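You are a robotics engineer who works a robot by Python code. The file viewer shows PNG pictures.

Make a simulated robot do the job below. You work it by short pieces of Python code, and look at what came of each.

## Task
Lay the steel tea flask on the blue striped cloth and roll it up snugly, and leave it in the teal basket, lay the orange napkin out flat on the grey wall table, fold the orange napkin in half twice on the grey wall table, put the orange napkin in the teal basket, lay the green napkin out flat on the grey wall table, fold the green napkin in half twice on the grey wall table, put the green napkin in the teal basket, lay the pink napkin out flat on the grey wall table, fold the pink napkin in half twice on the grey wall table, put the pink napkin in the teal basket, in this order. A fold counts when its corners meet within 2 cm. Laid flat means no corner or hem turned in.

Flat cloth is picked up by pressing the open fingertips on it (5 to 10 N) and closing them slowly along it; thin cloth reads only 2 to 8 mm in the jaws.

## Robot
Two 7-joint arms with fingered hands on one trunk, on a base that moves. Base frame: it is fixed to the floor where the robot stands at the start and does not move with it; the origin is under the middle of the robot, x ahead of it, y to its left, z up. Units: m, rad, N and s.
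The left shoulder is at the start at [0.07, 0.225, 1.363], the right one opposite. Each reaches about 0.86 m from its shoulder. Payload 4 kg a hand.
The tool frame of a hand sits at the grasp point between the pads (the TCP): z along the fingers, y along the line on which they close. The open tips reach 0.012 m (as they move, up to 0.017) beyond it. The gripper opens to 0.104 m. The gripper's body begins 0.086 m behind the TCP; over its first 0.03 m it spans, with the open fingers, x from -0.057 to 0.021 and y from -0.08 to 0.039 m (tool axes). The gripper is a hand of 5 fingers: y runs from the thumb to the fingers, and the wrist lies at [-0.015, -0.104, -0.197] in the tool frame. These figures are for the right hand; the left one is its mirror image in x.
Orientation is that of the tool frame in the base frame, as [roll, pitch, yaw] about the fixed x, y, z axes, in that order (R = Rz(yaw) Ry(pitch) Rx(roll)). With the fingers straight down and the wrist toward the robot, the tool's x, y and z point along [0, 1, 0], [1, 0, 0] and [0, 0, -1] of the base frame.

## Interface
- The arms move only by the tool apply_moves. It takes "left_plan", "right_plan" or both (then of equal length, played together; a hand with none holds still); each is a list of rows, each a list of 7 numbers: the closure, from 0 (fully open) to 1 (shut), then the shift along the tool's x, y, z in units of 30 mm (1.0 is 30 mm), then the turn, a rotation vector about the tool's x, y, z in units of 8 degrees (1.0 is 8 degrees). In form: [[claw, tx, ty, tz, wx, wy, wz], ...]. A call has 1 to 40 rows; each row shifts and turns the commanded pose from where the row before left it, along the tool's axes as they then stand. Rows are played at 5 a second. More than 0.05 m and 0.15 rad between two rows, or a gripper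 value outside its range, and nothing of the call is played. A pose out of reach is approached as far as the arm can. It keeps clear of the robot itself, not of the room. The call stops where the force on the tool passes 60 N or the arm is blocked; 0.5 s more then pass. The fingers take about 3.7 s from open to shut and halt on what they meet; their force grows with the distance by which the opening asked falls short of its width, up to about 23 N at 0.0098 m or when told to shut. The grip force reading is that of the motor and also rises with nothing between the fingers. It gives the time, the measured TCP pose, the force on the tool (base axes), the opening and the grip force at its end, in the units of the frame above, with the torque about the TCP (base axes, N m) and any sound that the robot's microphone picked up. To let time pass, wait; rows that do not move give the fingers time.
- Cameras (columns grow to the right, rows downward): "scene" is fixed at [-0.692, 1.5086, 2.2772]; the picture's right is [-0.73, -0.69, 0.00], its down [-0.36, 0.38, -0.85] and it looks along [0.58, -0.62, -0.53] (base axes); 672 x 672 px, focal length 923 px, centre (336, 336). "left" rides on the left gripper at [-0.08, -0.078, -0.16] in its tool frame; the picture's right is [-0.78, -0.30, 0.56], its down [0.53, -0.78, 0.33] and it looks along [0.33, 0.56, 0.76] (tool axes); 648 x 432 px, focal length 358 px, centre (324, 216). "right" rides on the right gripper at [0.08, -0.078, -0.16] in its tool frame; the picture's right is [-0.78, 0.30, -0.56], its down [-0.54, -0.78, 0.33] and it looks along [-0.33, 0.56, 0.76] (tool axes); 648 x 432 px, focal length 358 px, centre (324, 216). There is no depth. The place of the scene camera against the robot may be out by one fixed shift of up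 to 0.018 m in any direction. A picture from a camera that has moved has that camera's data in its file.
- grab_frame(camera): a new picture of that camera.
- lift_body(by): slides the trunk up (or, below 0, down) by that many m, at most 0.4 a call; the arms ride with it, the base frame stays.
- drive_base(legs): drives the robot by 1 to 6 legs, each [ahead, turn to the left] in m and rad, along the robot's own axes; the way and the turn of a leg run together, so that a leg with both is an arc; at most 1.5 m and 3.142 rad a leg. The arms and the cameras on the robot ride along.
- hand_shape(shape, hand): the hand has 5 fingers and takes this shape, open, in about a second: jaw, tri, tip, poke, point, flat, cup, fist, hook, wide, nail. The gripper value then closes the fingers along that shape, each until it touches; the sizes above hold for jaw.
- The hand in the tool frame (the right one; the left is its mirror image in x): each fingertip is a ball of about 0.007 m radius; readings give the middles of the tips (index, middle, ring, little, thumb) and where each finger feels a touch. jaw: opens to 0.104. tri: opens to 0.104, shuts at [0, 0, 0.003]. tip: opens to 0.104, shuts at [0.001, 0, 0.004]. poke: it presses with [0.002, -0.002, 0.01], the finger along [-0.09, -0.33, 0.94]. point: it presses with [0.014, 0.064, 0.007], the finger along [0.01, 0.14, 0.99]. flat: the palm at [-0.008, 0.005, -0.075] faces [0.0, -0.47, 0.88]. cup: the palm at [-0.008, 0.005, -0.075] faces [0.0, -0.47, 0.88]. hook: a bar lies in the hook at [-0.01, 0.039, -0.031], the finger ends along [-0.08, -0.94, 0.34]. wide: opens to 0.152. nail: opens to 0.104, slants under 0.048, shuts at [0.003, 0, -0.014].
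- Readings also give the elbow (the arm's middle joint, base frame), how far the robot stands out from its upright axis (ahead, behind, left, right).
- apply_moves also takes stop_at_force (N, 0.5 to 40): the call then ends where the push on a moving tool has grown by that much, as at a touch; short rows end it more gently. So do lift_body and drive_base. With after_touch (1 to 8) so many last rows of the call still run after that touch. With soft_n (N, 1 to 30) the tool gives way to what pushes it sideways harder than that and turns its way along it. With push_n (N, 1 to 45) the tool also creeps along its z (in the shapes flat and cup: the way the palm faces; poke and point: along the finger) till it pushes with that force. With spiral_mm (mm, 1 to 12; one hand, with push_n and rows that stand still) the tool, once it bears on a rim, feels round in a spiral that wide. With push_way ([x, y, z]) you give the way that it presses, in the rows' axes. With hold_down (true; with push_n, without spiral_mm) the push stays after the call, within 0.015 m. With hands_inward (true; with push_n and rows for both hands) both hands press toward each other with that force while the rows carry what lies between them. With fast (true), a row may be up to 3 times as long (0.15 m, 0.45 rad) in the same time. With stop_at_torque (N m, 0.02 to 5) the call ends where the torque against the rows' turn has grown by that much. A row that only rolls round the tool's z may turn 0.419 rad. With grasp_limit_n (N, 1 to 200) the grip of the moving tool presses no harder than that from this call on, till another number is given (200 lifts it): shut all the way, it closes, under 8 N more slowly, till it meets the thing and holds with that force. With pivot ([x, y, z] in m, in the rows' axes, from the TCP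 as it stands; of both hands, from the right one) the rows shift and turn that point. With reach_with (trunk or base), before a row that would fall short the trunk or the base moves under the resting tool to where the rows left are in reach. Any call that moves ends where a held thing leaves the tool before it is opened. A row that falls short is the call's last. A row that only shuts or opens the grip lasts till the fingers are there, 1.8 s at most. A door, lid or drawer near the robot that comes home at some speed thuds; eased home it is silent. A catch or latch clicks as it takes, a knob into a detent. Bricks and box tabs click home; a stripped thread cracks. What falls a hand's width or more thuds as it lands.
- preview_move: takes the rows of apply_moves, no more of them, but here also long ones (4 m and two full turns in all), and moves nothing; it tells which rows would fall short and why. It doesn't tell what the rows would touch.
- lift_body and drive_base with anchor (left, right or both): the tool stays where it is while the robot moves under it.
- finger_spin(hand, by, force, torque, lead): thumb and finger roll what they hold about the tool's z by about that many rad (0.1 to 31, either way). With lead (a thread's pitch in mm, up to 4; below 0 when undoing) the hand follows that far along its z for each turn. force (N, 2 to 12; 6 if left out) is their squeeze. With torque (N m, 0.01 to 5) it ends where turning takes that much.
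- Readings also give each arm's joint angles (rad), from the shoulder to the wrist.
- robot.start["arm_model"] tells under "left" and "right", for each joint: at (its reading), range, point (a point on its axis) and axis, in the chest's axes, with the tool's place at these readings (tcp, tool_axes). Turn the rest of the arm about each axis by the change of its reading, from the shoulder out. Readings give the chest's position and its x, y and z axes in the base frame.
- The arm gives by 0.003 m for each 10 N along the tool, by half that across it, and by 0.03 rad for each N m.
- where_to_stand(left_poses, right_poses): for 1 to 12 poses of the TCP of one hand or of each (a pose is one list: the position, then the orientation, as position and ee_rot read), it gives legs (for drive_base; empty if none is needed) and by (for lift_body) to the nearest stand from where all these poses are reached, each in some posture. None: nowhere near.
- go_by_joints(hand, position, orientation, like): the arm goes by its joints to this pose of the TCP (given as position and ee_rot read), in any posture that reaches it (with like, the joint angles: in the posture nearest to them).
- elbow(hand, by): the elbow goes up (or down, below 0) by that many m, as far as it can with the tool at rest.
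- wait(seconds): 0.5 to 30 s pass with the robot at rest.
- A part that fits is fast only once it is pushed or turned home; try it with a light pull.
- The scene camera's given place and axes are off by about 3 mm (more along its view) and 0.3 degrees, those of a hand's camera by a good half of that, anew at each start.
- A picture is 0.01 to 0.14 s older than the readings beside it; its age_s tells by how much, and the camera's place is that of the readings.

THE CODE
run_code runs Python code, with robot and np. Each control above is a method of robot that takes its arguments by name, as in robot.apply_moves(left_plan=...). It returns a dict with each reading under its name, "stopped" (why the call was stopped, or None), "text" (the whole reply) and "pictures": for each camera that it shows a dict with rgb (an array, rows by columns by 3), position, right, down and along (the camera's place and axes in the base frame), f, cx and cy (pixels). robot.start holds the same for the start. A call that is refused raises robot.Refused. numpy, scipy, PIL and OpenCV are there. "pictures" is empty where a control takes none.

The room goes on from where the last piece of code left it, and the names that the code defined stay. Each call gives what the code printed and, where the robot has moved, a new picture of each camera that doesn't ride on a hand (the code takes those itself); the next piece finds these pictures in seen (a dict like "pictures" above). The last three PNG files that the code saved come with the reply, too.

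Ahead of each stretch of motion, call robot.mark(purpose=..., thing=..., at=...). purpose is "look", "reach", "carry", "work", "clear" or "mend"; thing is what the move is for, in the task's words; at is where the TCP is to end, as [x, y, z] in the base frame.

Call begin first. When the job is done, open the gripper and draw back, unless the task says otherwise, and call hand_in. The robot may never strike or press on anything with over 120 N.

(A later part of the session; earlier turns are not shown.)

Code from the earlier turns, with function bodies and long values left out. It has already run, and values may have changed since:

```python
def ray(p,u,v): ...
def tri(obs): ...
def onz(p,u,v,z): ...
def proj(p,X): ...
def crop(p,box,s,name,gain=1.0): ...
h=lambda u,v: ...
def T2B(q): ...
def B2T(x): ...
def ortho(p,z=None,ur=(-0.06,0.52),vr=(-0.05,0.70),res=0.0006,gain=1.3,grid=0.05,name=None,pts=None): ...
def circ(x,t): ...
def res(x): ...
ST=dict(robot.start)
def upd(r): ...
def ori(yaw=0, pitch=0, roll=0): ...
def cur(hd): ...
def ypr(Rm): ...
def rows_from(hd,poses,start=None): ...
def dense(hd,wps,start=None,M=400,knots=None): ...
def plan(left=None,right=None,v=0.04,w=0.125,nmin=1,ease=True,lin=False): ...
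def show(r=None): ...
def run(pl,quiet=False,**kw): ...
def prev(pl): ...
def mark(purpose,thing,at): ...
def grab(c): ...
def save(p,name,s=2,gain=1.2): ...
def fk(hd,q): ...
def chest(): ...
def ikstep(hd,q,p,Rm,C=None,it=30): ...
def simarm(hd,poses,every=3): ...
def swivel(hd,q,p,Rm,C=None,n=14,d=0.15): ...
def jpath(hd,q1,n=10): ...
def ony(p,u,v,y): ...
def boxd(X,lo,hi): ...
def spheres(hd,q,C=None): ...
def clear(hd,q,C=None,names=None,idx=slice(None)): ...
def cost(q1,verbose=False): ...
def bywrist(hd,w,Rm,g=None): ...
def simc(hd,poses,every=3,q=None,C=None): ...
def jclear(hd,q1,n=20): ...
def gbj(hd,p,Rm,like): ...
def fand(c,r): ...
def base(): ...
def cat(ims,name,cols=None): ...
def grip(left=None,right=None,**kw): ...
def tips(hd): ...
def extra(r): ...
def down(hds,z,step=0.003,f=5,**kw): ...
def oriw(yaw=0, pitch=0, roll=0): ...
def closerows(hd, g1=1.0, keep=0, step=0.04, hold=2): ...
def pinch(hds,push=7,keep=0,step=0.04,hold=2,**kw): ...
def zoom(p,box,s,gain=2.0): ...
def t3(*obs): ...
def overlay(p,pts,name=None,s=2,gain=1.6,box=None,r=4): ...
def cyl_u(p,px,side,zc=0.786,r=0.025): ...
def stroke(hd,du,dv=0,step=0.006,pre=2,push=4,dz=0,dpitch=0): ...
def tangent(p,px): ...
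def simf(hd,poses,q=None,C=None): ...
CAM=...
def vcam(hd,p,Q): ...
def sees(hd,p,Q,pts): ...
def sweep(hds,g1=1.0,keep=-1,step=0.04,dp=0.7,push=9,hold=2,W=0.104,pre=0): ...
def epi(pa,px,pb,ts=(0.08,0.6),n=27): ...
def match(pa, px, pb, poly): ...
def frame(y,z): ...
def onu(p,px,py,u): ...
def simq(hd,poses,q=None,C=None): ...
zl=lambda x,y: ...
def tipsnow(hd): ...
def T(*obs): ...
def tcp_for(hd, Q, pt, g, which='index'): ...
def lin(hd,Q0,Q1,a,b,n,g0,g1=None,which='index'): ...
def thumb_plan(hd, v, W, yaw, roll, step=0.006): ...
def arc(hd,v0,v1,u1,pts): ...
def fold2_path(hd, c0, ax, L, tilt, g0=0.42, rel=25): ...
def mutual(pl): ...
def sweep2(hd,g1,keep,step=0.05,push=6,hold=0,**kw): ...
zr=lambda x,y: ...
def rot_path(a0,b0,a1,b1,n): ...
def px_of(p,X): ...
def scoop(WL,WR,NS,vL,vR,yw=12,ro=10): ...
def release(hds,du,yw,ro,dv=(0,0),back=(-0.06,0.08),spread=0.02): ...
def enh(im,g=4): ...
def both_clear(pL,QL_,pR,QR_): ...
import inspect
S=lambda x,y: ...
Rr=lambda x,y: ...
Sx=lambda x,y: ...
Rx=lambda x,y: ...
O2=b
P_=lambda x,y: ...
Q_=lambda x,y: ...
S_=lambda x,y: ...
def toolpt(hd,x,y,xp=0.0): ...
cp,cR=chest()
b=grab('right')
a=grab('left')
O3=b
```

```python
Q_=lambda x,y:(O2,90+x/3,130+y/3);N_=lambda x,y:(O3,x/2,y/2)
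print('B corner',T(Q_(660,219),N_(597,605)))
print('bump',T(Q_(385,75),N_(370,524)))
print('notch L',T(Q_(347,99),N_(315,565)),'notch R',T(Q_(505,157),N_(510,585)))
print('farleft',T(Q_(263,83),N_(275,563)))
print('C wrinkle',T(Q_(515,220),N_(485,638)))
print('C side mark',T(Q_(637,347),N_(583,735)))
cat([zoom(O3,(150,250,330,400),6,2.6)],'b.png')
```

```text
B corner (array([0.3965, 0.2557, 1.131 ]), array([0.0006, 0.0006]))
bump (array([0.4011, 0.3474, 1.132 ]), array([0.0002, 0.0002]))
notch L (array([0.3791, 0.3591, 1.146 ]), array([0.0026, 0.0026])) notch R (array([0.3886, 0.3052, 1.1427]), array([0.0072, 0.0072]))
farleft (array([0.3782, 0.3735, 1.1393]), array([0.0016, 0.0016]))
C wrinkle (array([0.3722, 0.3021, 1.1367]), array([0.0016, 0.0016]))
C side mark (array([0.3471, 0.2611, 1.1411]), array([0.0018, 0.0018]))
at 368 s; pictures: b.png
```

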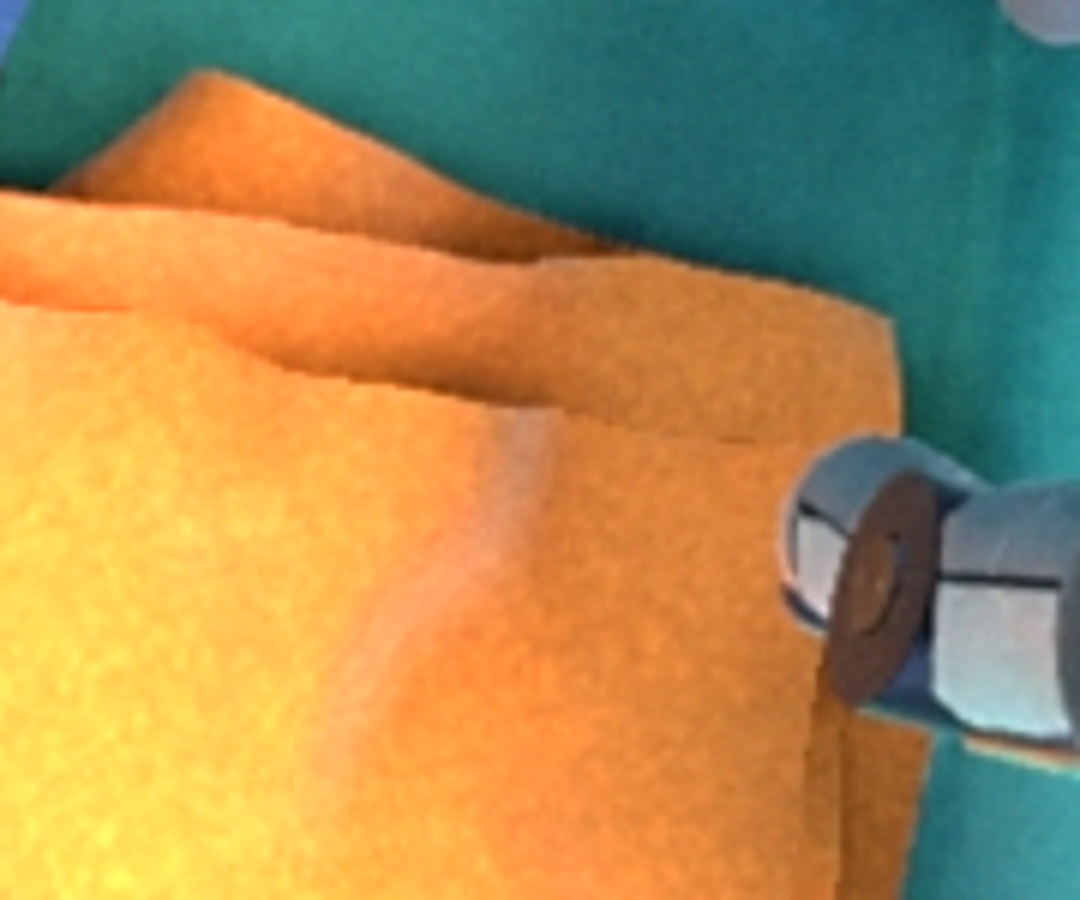

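```python
hd='right';p,Q=cur(hd);t0=tips(hd)[0]
Q1=ori(-3,-16,-17);Q2=ori(0,-24,-18)
A_=np.array([0.411,0.279,1.165]);B_=np.array([0.410,0.278,1.1218]);C_=np.array([0.372,0.276,1.1218])
s1=lin(hd,Q,Q1,t0,A_,4,0.6,0.4)+lin(hd,Q1,Q1,A_,B_,4,0.4)
s2=lin(hd,Q1,Q2,B_,C_,5,0.4,0.5)
Qs,e,el,mn=simq(hd,s1+s2);print(e,el,mn,Qs[[3,7,12]].round(2));prev({hd:s1+s2})
mark('mend','orange napkin',s2[-1][0])
r=run({hd:s1[:6]},quiet=True)
r=run({hd:s1[6:]},stop_at_force=6);print(tips(hd)[[0,4]])
b=grab('right');c=grab('scene');O4=b
cat([zoom(b,(130,130,430,400),3,2.0),zoom(c,(275,250,350,320),12,1.6)],'c.png')
```

```text
0.0001436782220109345 [0.0938 0.1506 1.2686] {'wall': 0.08, 'back': -0.004, 'shelf': -0.007, 'basket': -0.04, 'table': 0.343, 'fan': 0.34} [[ 1.64 -0.1  -1.09  0.59  0.74 -1.78  0.55]
 [ 1.55 -0.05 -1.1   0.7   0.72 -1.76  0.6 ]
 [ 1.55 -0.05 -1.09  0.72  0.78 -1.89  0.57]]
13 rows: ['every row is in reach']
left p [0.1457 0.5123 0.8692] ypr [-35.9  12.  -14.1] w 0.0513 gf 0.1 F [-0.6  0.3  0.1] elb [-0.198  0.809  1.05 ] q [0.122, 0.88, -0.529, 1.969, 1.07, -0.707, -0.024]
right p [0.3749 0.2836 1.1363] ypr [ -3.4 -15.7 -17.2] w 0.0621 gf 0.1 F [ 1.3 -0.7  3.9] elb [0.103 0.139 1.273] q [1.574, -0.009, -1.192, 0.785, 0.817, -1.77, 0.67]
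stopped None clock 371.2 chest [-0.3009  0.333   1.2643]
 err right [ 0.0004 -0.0004  0.0011] 0.4
[[0.4101 0.2772 1.1223]
 [0.3366 0.2875 1.1429]]
at 371 s; pictures: scene, c.png
```

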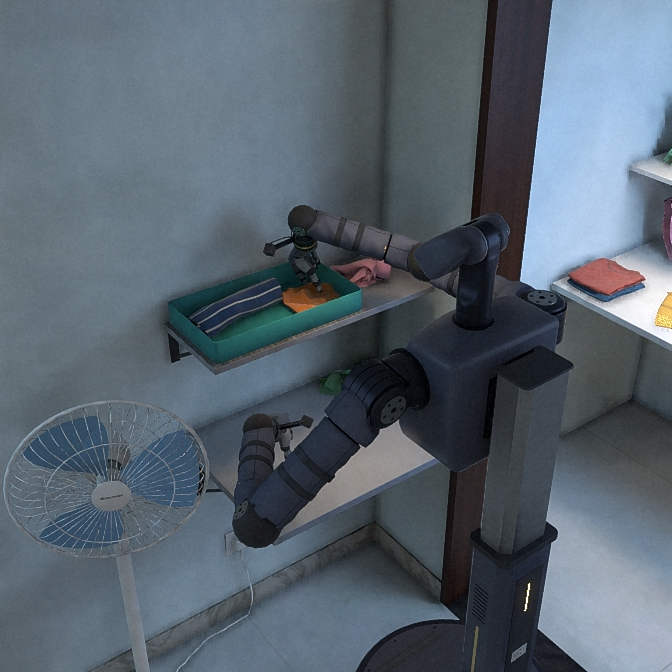

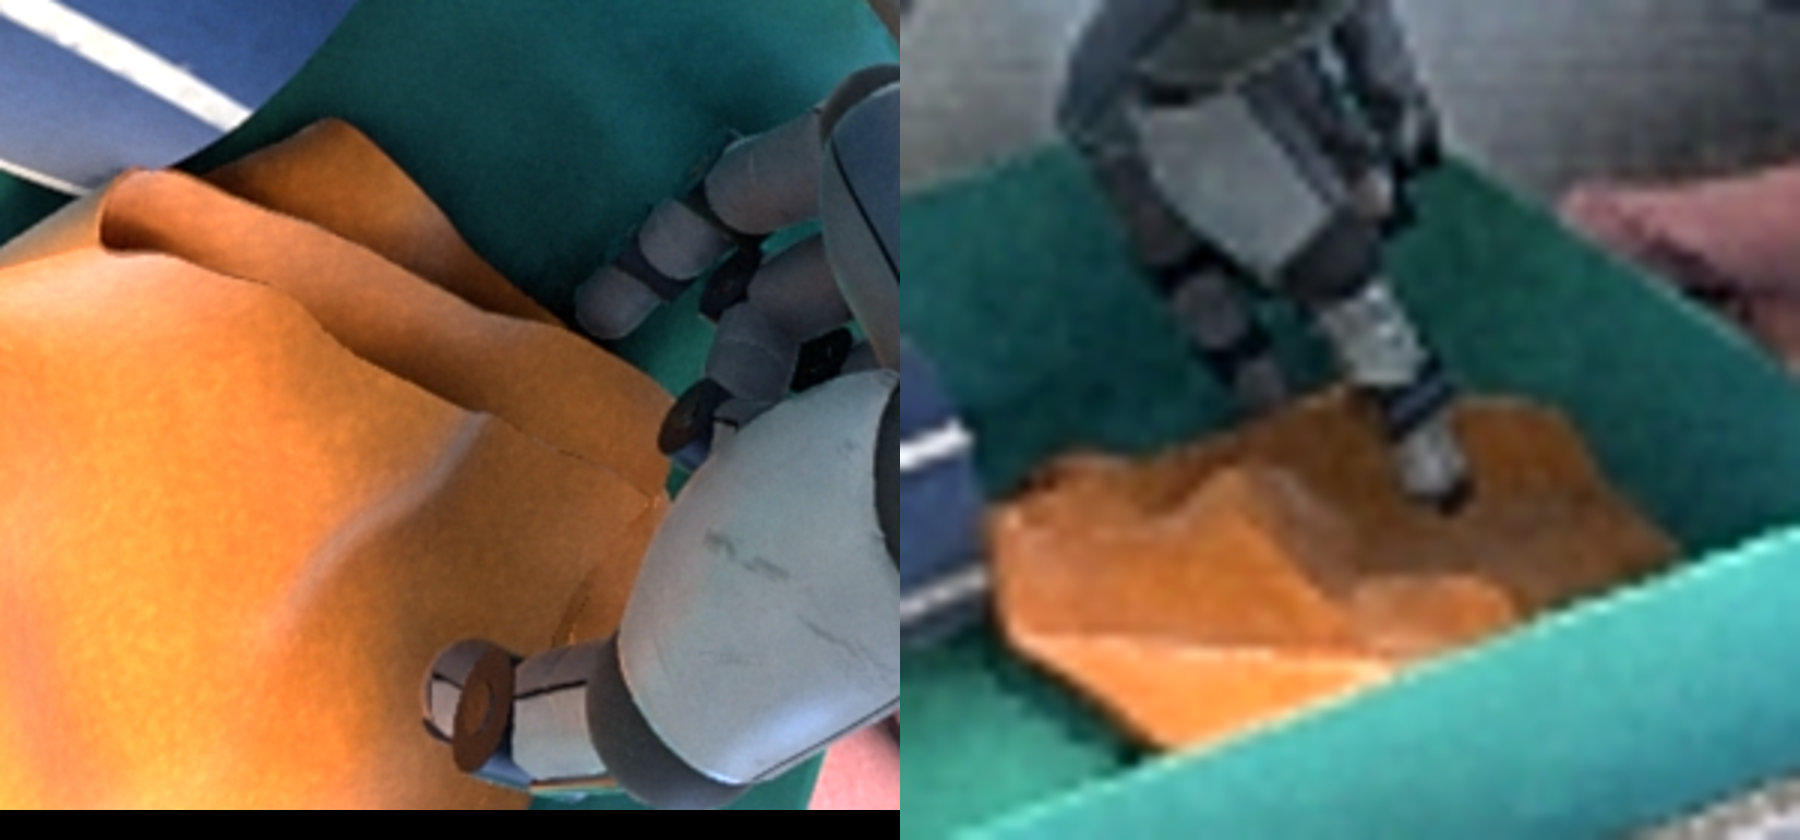

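```python
p,Q=cur(hd);t0=tips(hd)[0]
C_=np.array([0.378,0.275,1.1218]);D_=np.array([0.374,0.274,1.134])
s2=lin(hd,Q,Q2,t0,C_,5,0.4,0.5)+lin(hd,Q2,Q2,C_,D_,2,0.5)
r=run({hd:s2},stop_at_force=8);print(tips(hd)[[0,4]])
b=grab('right');c=grab('scene')
cat([zoom(b,(130,130,430,400),3,2.0),zoom(c,(275,250,350,320),12,1.6)],'c.png')
```

```text
left p [0.1457 0.5123 0.8692] ypr [-35.9  12.  -14.1] w 0.0513 gf 0.1 F [-1.1 -0.5 -0.2] elb [-0.198  0.809  1.05 ] q [0.122, 0.88, -0.529, 1.969, 1.07, -0.707, -0.023]
right p [0.3444 0.2789 1.1484] ypr [  0.2 -23.8 -17.8] w 0.0532 gf 0.2 F [ 0.2  0.4 -2.5] elb [0.104 0.136 1.278] q [1.587, -0.002, -1.157, 0.799, 0.881, -1.897, 0.616]
stopped None clock 373.2 chest [-0.3008  0.3331  1.2642]
 err right [-0.0009 -0.0002 -0.0015] 0.4
[[0.3737 0.2731 1.1324]
 [0.3123 0.2827 1.1587]]
at 373 s; pictures: scene, c.png
```

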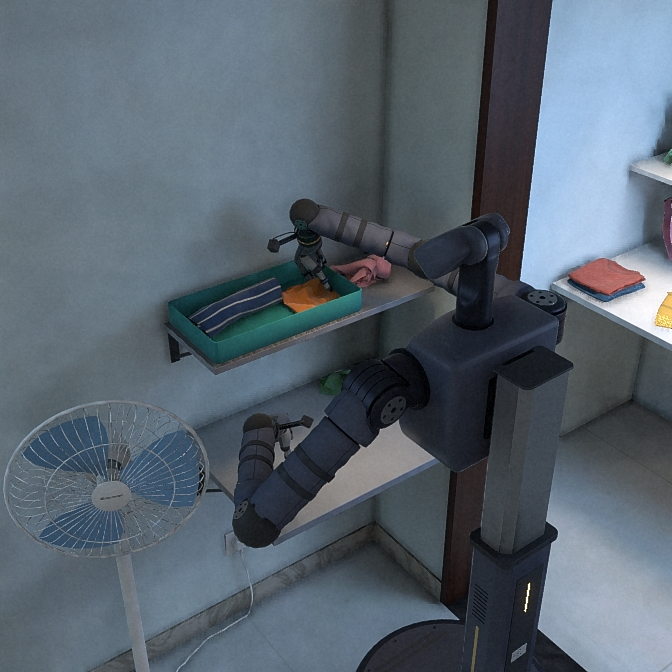

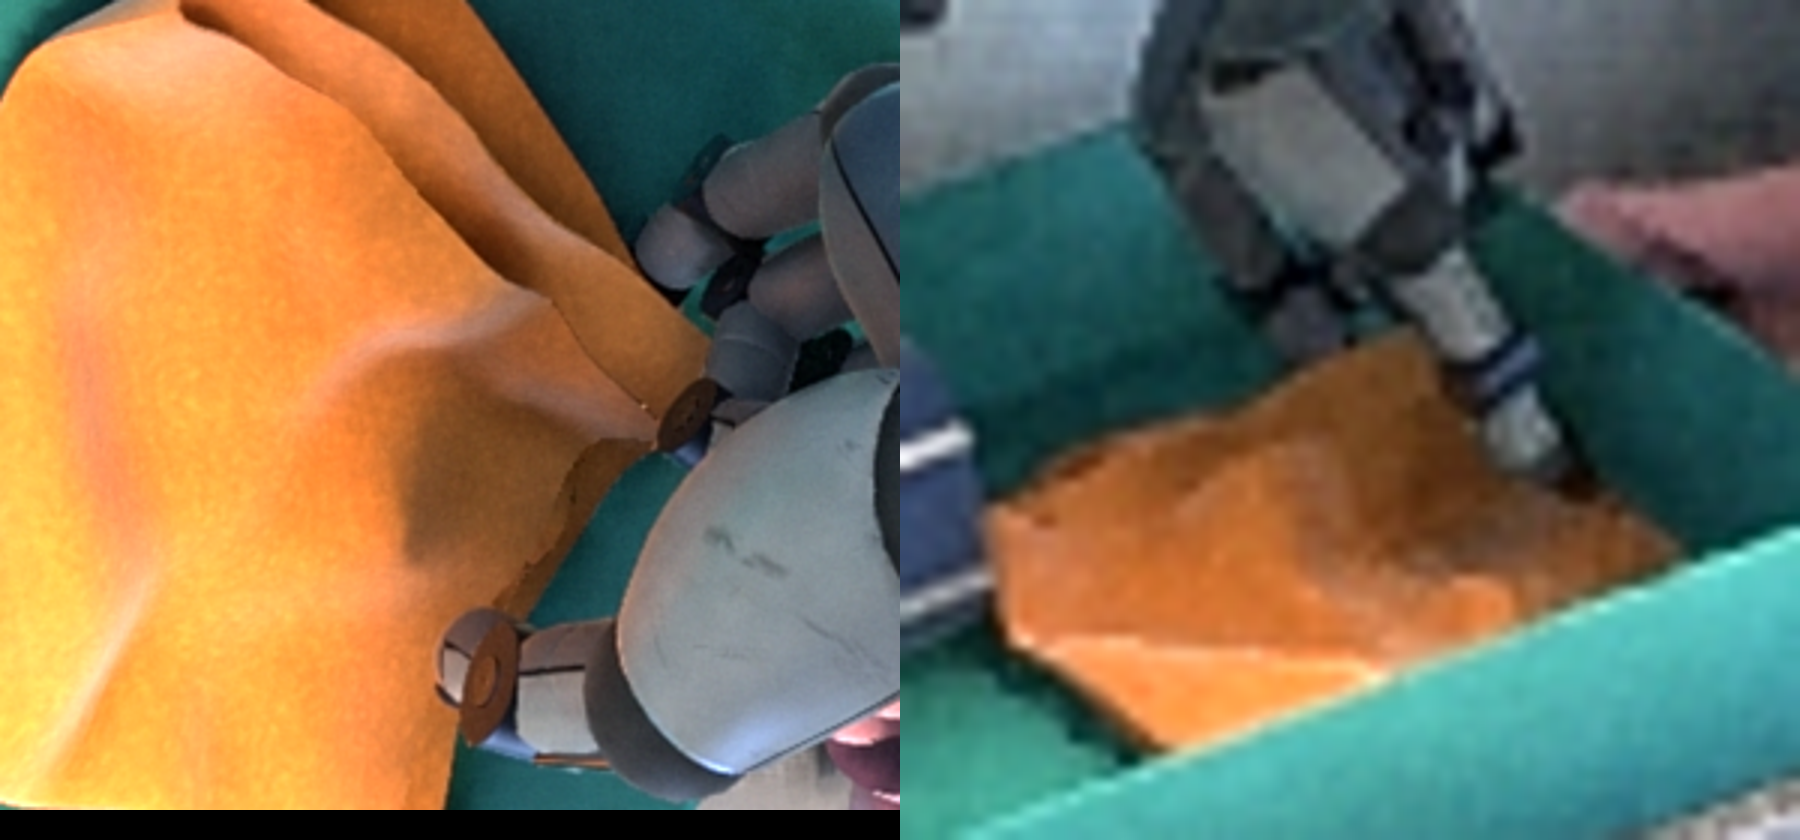

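```python
p,Q=cur(hd);t0=tips(hd)[0]
D_=np.array([0.372,0.267,1.152]);Q3=ori(0,-25,-22)
s2=lin(hd,Q,Q3,t0,D_,3,0.5,0.45)
r=run({hd:s2},stop_at_force=8);print(tips(hd)[[0,4]])
b=grab('right');c=grab('scene')
cat([zoom(b,(130,130,430,400),3,2.0),zoom(c,(275,250,350,320),12,1.6)],'c.png')
```

```text
left p [0.1458 0.5122 0.8691] ypr [-35.9  11.8 -14.1] w 0.0513 gf 0.1 F [-1.1 -0.1 -0.3] elb [-0.198  0.809  1.05 ] q [0.122, 0.881, -0.529, 1.97, 1.07, -0.707, -0.023]
right p [0.3417 0.2736 1.1694] ypr [  0.1 -25.1 -21.9] w 0.0562 gf 0.0 F [ 1.1 -0.6  0.2] elb [0.1   0.15  1.302] q [1.669, -0.042, -1.262, 0.707, 0.953, -1.92, 0.583]
stopped None clock 374.8 chest [-0.3007  0.3328  1.2637]
 err right [ 0.0005 -0.0003  0.0004] 0.2
[[0.3713 0.2665 1.1522]
 [0.3075 0.2778 1.1819]]
at 375 s; pictures: scene, c.png
```

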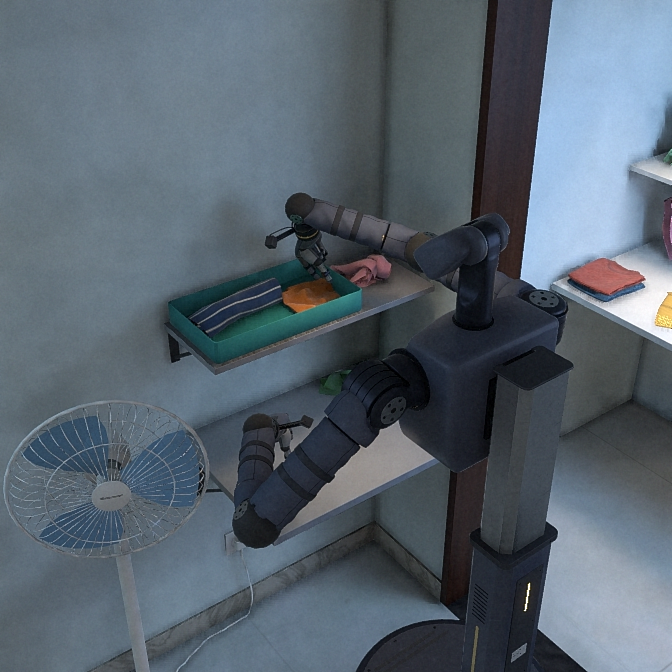

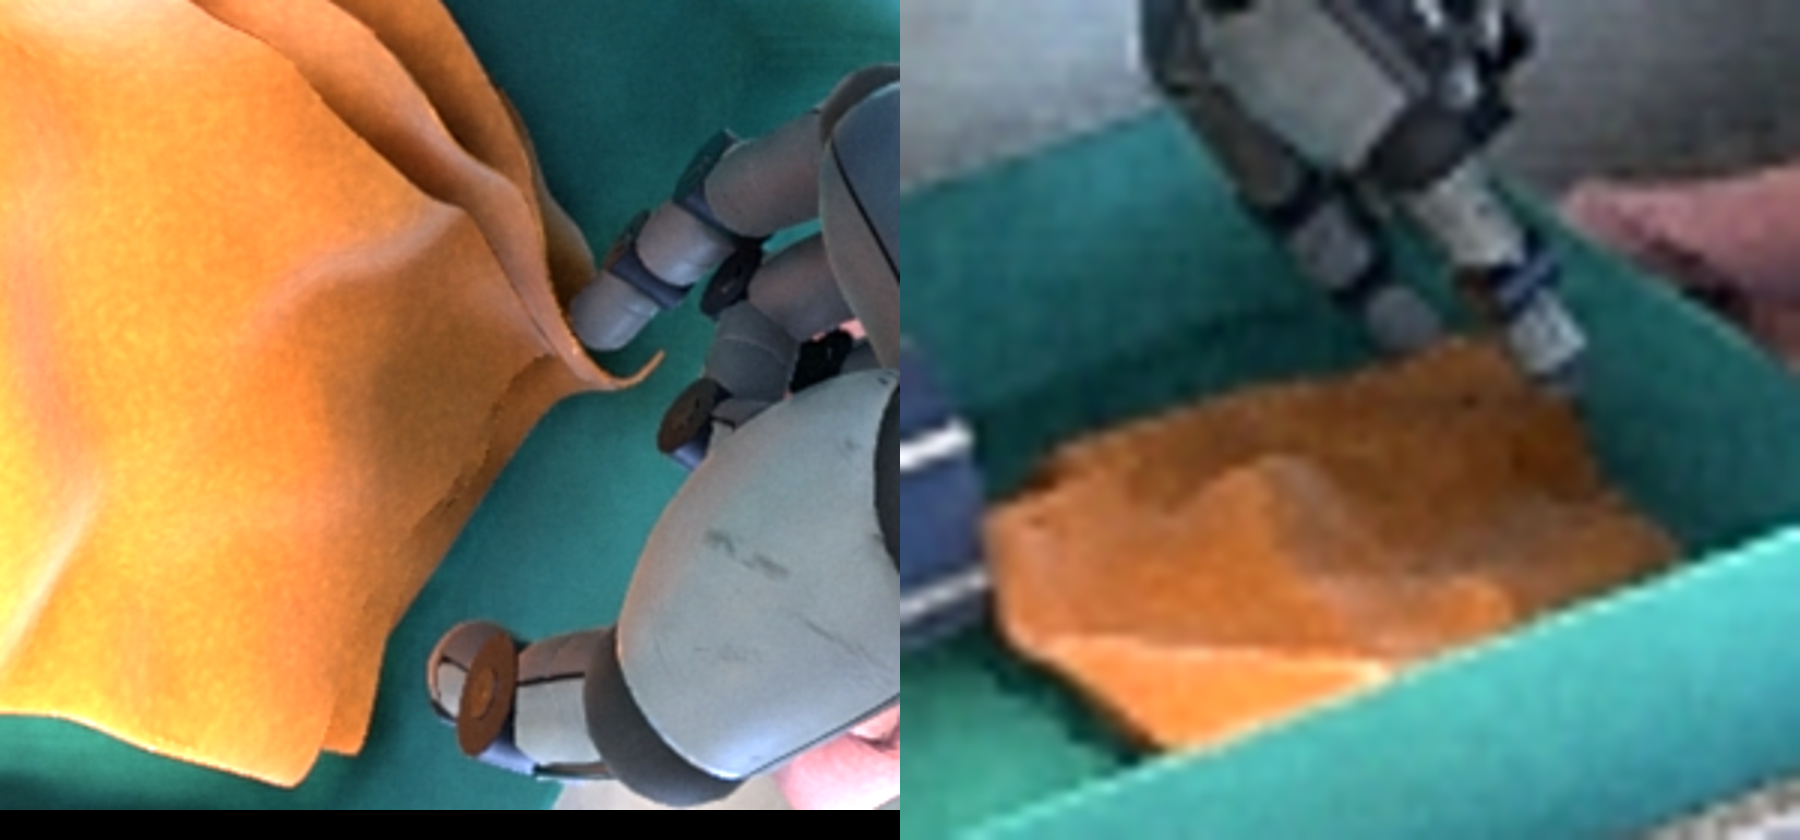

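```python
O5=b
cat([zoom(b,(270,140,390,290),7,3.0)],'b.png')
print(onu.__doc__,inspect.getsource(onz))
for z in (1.115,1.125,1.135): print(z,[B2T(onz(b,130+x/3,130+y/3,z)).round(3) for x,y in[(500,92),(535,170),(575,228),(592,262)]])
```

```text
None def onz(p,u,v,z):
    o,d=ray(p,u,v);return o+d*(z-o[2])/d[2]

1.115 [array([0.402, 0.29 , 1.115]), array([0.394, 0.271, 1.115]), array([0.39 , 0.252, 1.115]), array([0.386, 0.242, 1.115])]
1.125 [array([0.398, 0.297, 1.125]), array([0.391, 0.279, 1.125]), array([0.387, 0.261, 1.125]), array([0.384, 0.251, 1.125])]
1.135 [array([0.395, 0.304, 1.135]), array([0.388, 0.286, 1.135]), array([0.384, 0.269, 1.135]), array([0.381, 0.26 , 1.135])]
at 375 s; pictures: b.png
```

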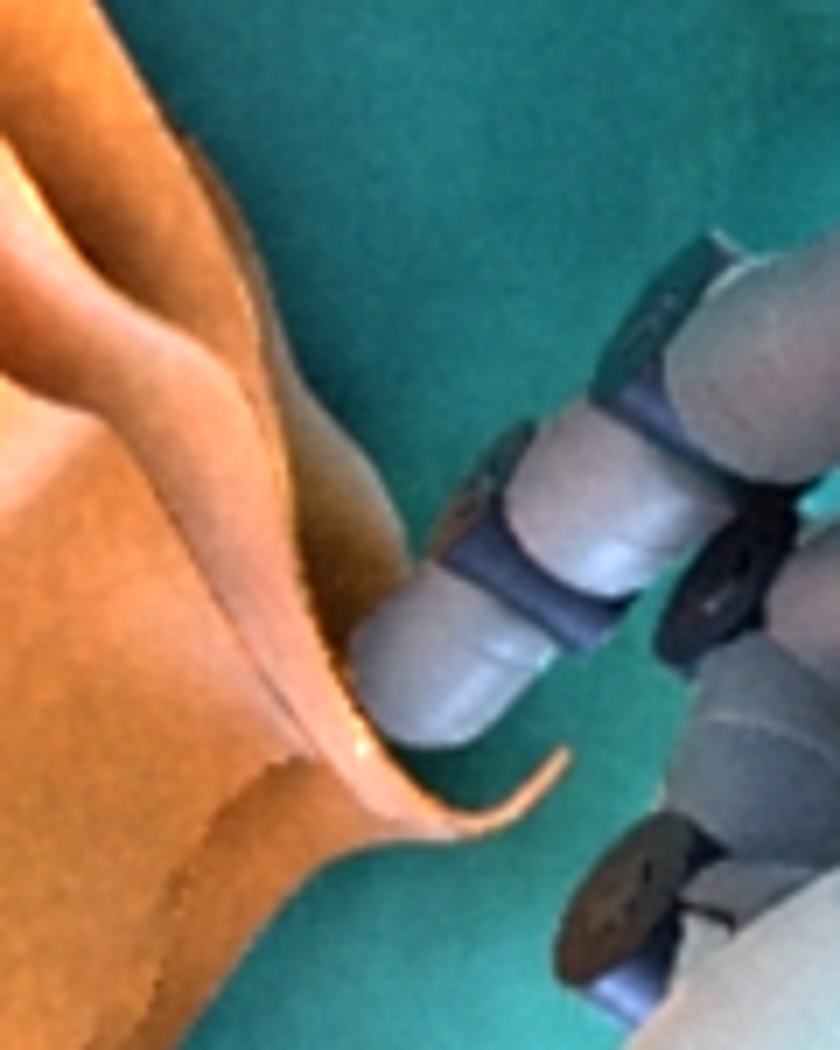

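```python
p,Q=cur(hd);t0=tips(hd)[0]
E_=np.array([0.392,0.266,1.143]);F_=np.array([0.412,0.27,1.145]);G_=np.array([0.405,0.315,1.205])
Q4=ori(0,-22,-20);Q5=ori(0,-14,-18);Q6=ori(-8,-8,-10)
s2=lin(hd,Q,Q4,t0,E_,3,0.45,0.4)+lin(hd,Q4,Q5,E_,F_,2,0.4,0.35)+lin(hd,Q5,Q6,F_,G_,4,0.35,0.35)
Qs,e,el,mn=simq(hd,s2);print(e,el,mn,Qs[-1].round(2))
r=run({hd:s2});print(tips(hd)[[0,4]])
b=grab('right');c=grab('scene');O6=b
cat([zoom(b,(100,160,400,430),3,2.0),zoom(c,(275,250,350,320),12,1.6)],'c.png')
ortho(b,1.122,(0.22,0.47),(0.2,0.42),0.0003,1.8,0.02,'b.png')
```

```text
5.967484769473505e-05 [0.0915 0.1441 1.3157] {'wall': 0.101, 'back': -0.001, 'shelf': 0.017, 'basket': -0.017, 'table': 0.367, 'fan': 0.34} [ 1.7  -0.03 -1.2   0.82  0.89 -1.76  0.82]
left p [0.1459 0.5121 0.869 ] ypr [-35.9  11.8 -14.1] w 0.0513 gf 0.1 F [-1.1  0.3  0.5] elb [-0.198  0.808  1.051] q [0.122, 0.88, -0.531, 1.967, 1.07, -0.705, -0.026]
right p [0.3667 0.3227 1.2137] ypr [ -8.3  -7.8 -10.3] w 0.0705 gf 0.1 F [ 0.9 -1.9  1.9] elb [0.1   0.138 1.316] q [1.705, -0.007, -1.211, 0.878, 0.906, -1.778, 0.855]
stopped None clock 377.2 chest [-0.3005  0.3329  1.265 ]
 err right [ 0.001   0.0006 -0.0004] 0.5
[[0.4059 0.3149 1.2041]
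 [0.3247 0.3288 1.2168]]
at 377 s; pictures: scene, c.png, b.png
```

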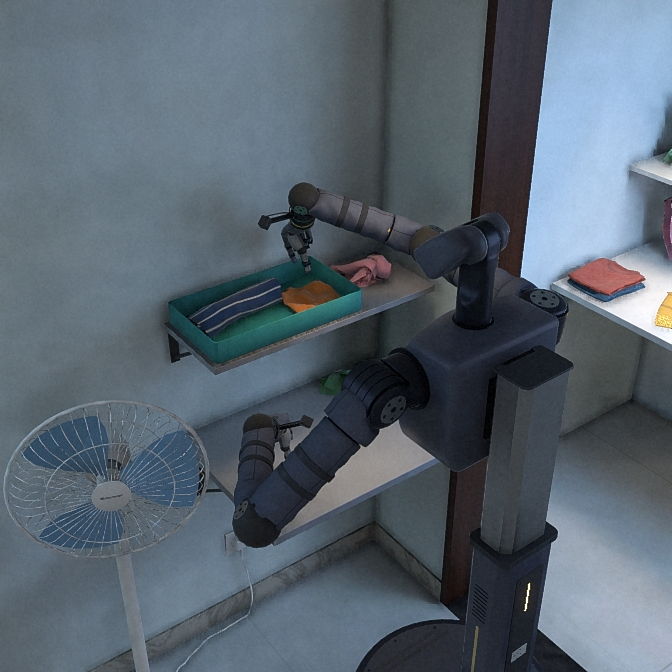

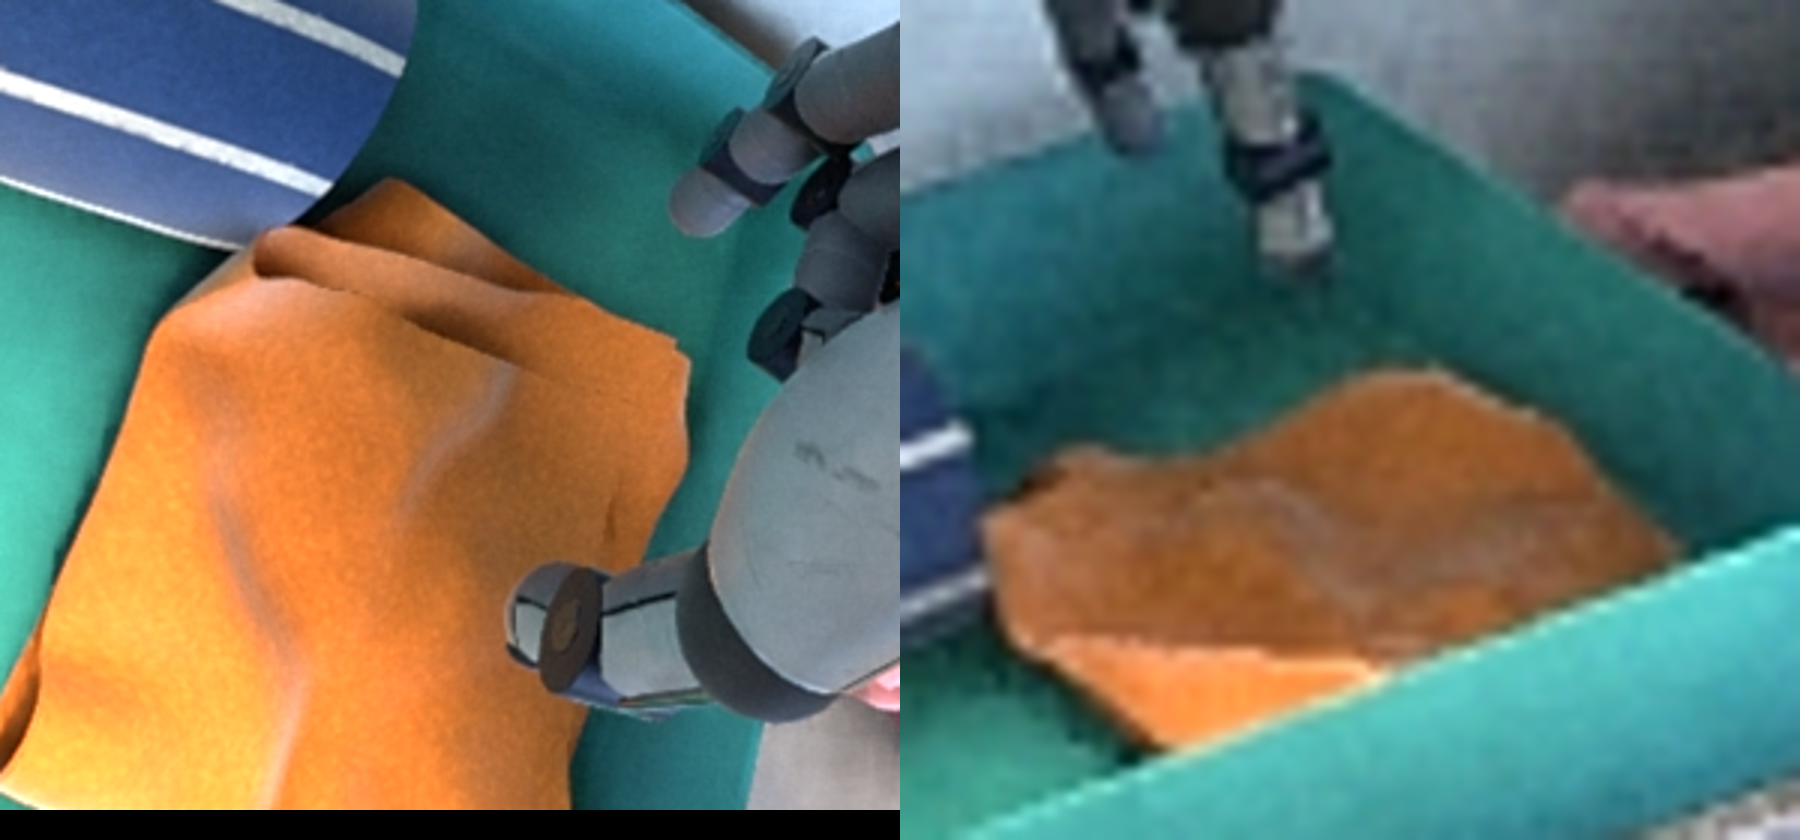

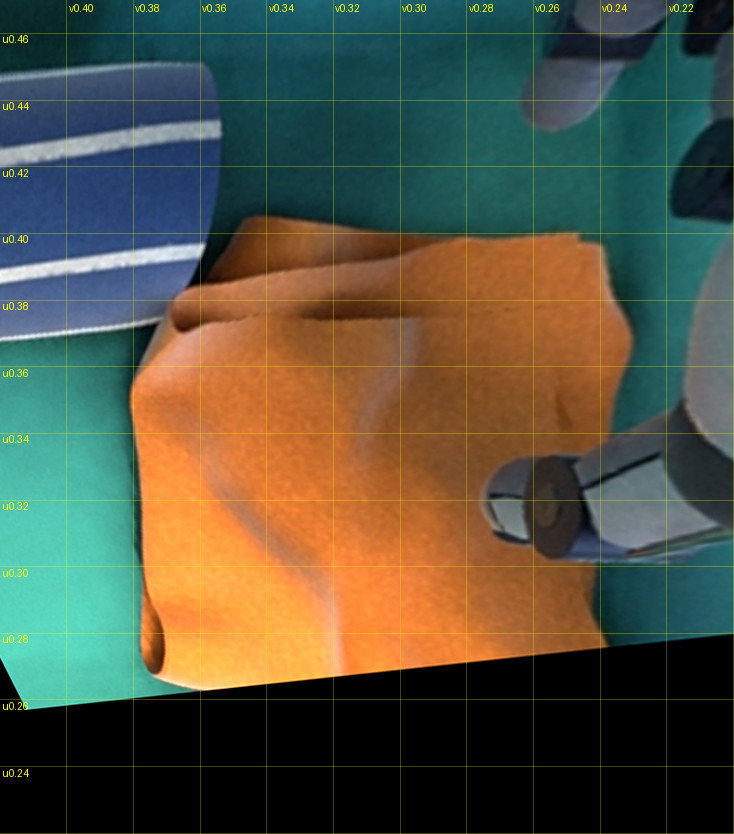

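```python
cat([zoom(b,(260,240,350,360),8,2.4),zoom(c,(300,272,345,305),22,2.0)],'c.png')
```

```text
at 377 s; pictures: c.png
```

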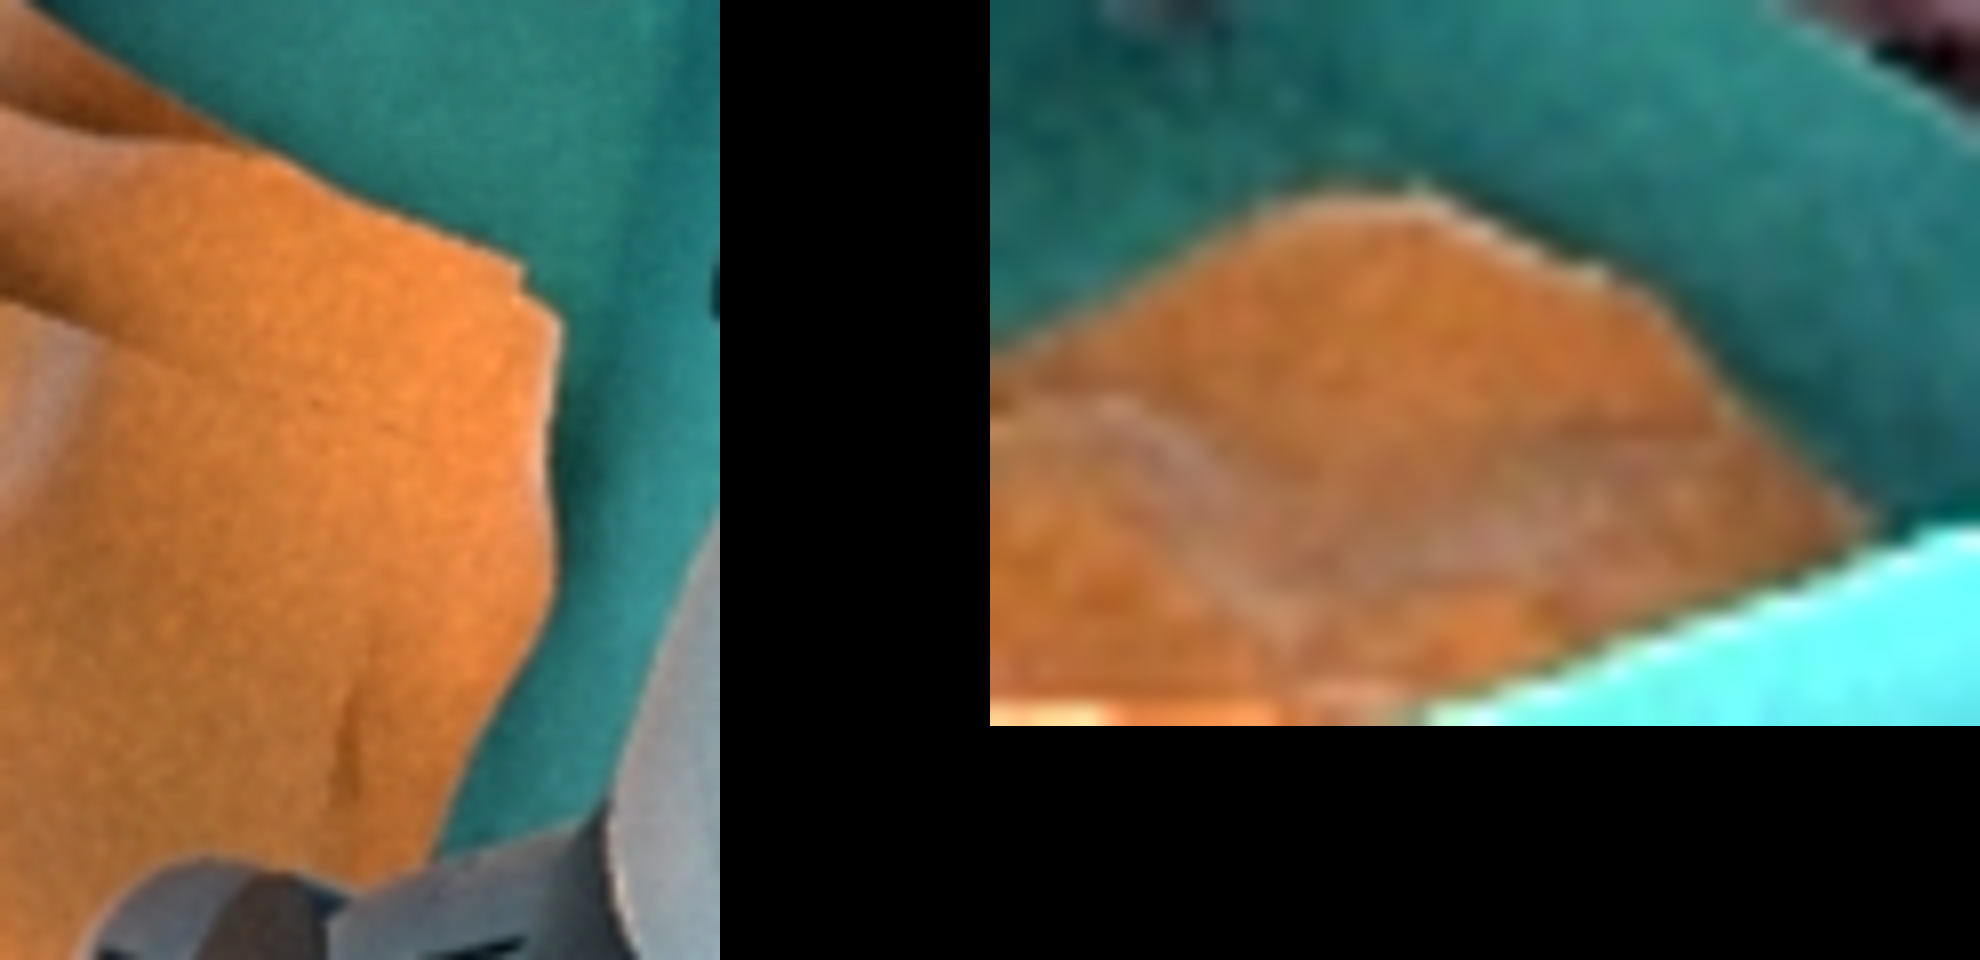

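```python
p,Q=cur(hd);t0=tips(hd)[0]
Q1=ori(0,-17,-17);Q2=ori(0,-26,-20);Q3=ori(0,-24,-26)
A_=np.array([0.414,0.285,1.15]);B_=np.array([0.412,0.279,1.1218]);C_=np.array([0.385,0.279,1.1218]);D_=np.array([0.356,0.281,1.1228])
s1=lin(hd,Q,Q1,t0,A_,3,0.35,0.38)+lin(hd,Q1,Q1,A_,B_,3,0.38)
s2=lin(hd,Q1,Q2,B_,C_,3,0.38,0.45)+lin(hd,Q2,Q2,C_,D_,4,0.45,0.5)
Qs,e,el,mn=simq(hd,s1+s2);print(e,el,mn,Qs[[5,8,12]].round(2))
mark('mend','orange napkin',s2[-1][0])
r=run({hd:s1[:4]},quiet=True)
r=run({hd:s1[4:]+s2},stop_at_force=9);print(tips(hd)[[0,4]])
b=grab('right');c=grab('scene')
cat([zoom(b,(130,130,430,400),3,2.0),zoom(c,(275,250,350,320),12,1.6)],'c.png')
```

```text
0.0001511974717691507 [0.095  0.1472 1.2847] {'wall': 0.119, 'back': -0.007, 'shelf': -0.007, 'basket': -0.04, 'table': 0.343, 'fan': 0.328} [[ 1.61 -0.03 -1.28  0.7   0.92 -1.7   0.6 ]
 [ 1.65 -0.16 -1.28  0.44  0.95 -1.79  0.5 ]
 [ 1.61 -0.03 -1.27  0.75  0.97 -1.9   0.65]]
left p [0.1457 0.5122 0.869 ] ypr [-35.9  11.8 -14.1] w 0.0513 gf 0.0 F [-0.3 -1.1 -0.9] elb [-0.198  0.808  1.051] q [0.12, 0.88, -0.531, 1.967, 1.072, -0.705, -0.026]
right p [0.3302 0.2866 1.1412] ypr [ -0.1 -25.5 -20.1] w 0.0572 gf 0.1 F [ 2.8 -1.3  5.4] elb [0.101 0.134 1.307] q [1.691, 0.009, -1.468, 0.815, 1.192, -1.834, 0.721]
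stopped None clock 381.8 chest [-0.3008  0.3329  1.2654]
 err right [ 0.0023 -0.0004  0.0018] 0.5
[[0.361  0.2801 1.124 ]
 [0.2978 0.2906 1.1518]]
at 382 s; pictures: scene, c.png
```

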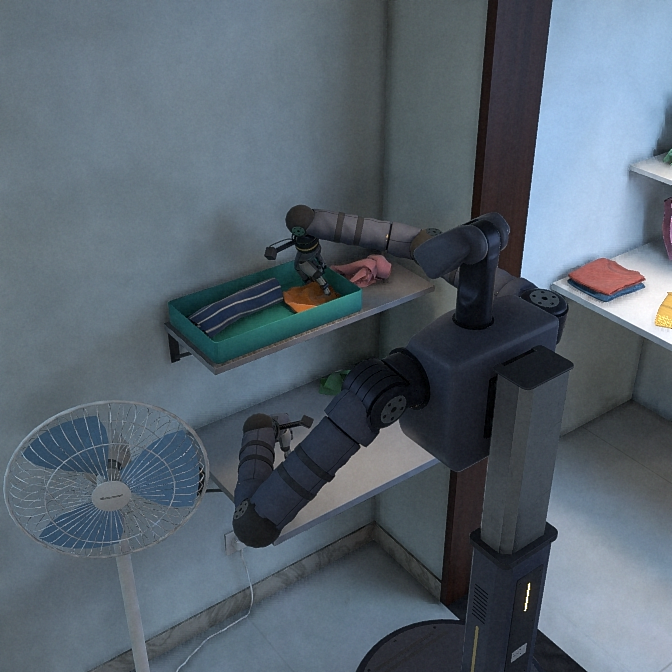

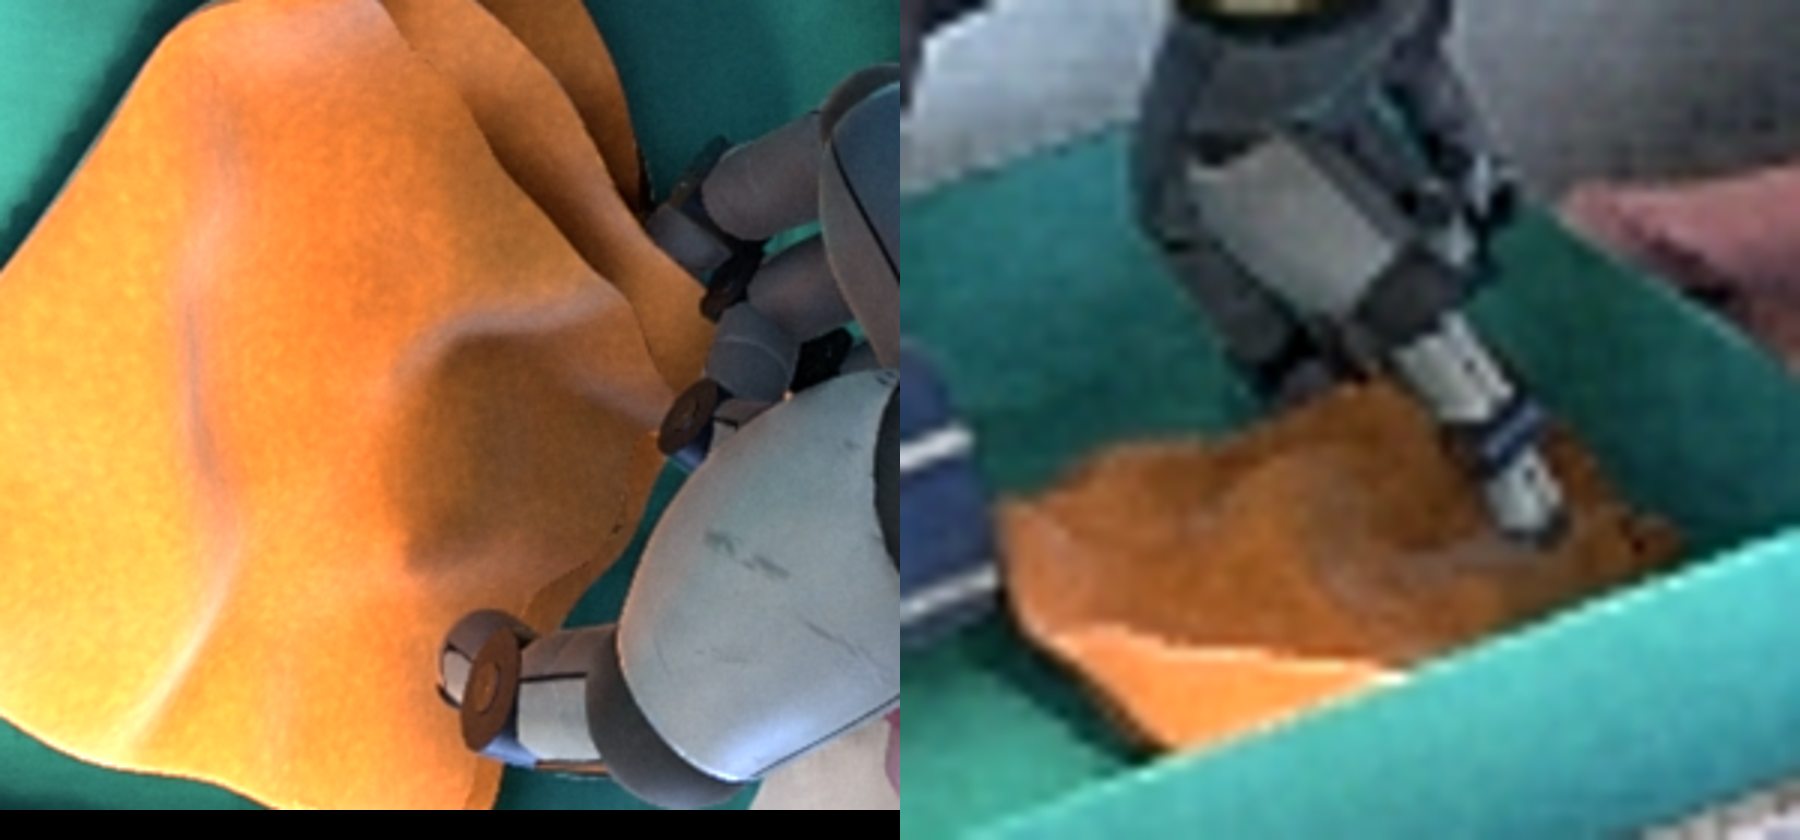

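```python
extra(r)
cat([zoom(b,(300,130,390,250),8,4.0),zoom(O5,(270,140,360,260),8,3.0)],'b.png')
print([l for l in r['text'].split('\n') if 'touch' in l.lower()])
```

```text
['left_ft_torque: [-0.1, -0.23, 0.01]', 'left_shape: tip', 'left_fingertips: [[0.0, 0.0321, 0.0045], [0.0086, -0.0039, -0.0477], [0.0252, -0.0063, -0.0547], [0.0369, -0.0081, -0.0617], [0.0002, -0.0335, 0.0025]]', 'right_ft_torque: [0.11, -0.35, -0.06]', 'right_shape: tip', 'right_fingertips: [[-0.0002, 0.0357, 0.0033], [-0.0086, -0.0044, -0.0467], [-0.0247, -0.0058, -0.0553], [-0.0355, -0.0087, -0.0617], [0.0001, -0.0341, 0.0037]]', 'right_touch: [[0.0031, 0.0396, 0.0123], -, -, -, -]']
['right_touch: [[0.0031, 0.0396, 0.0123], -, -, -, -]']
at 382 s; pictures: b.png
```

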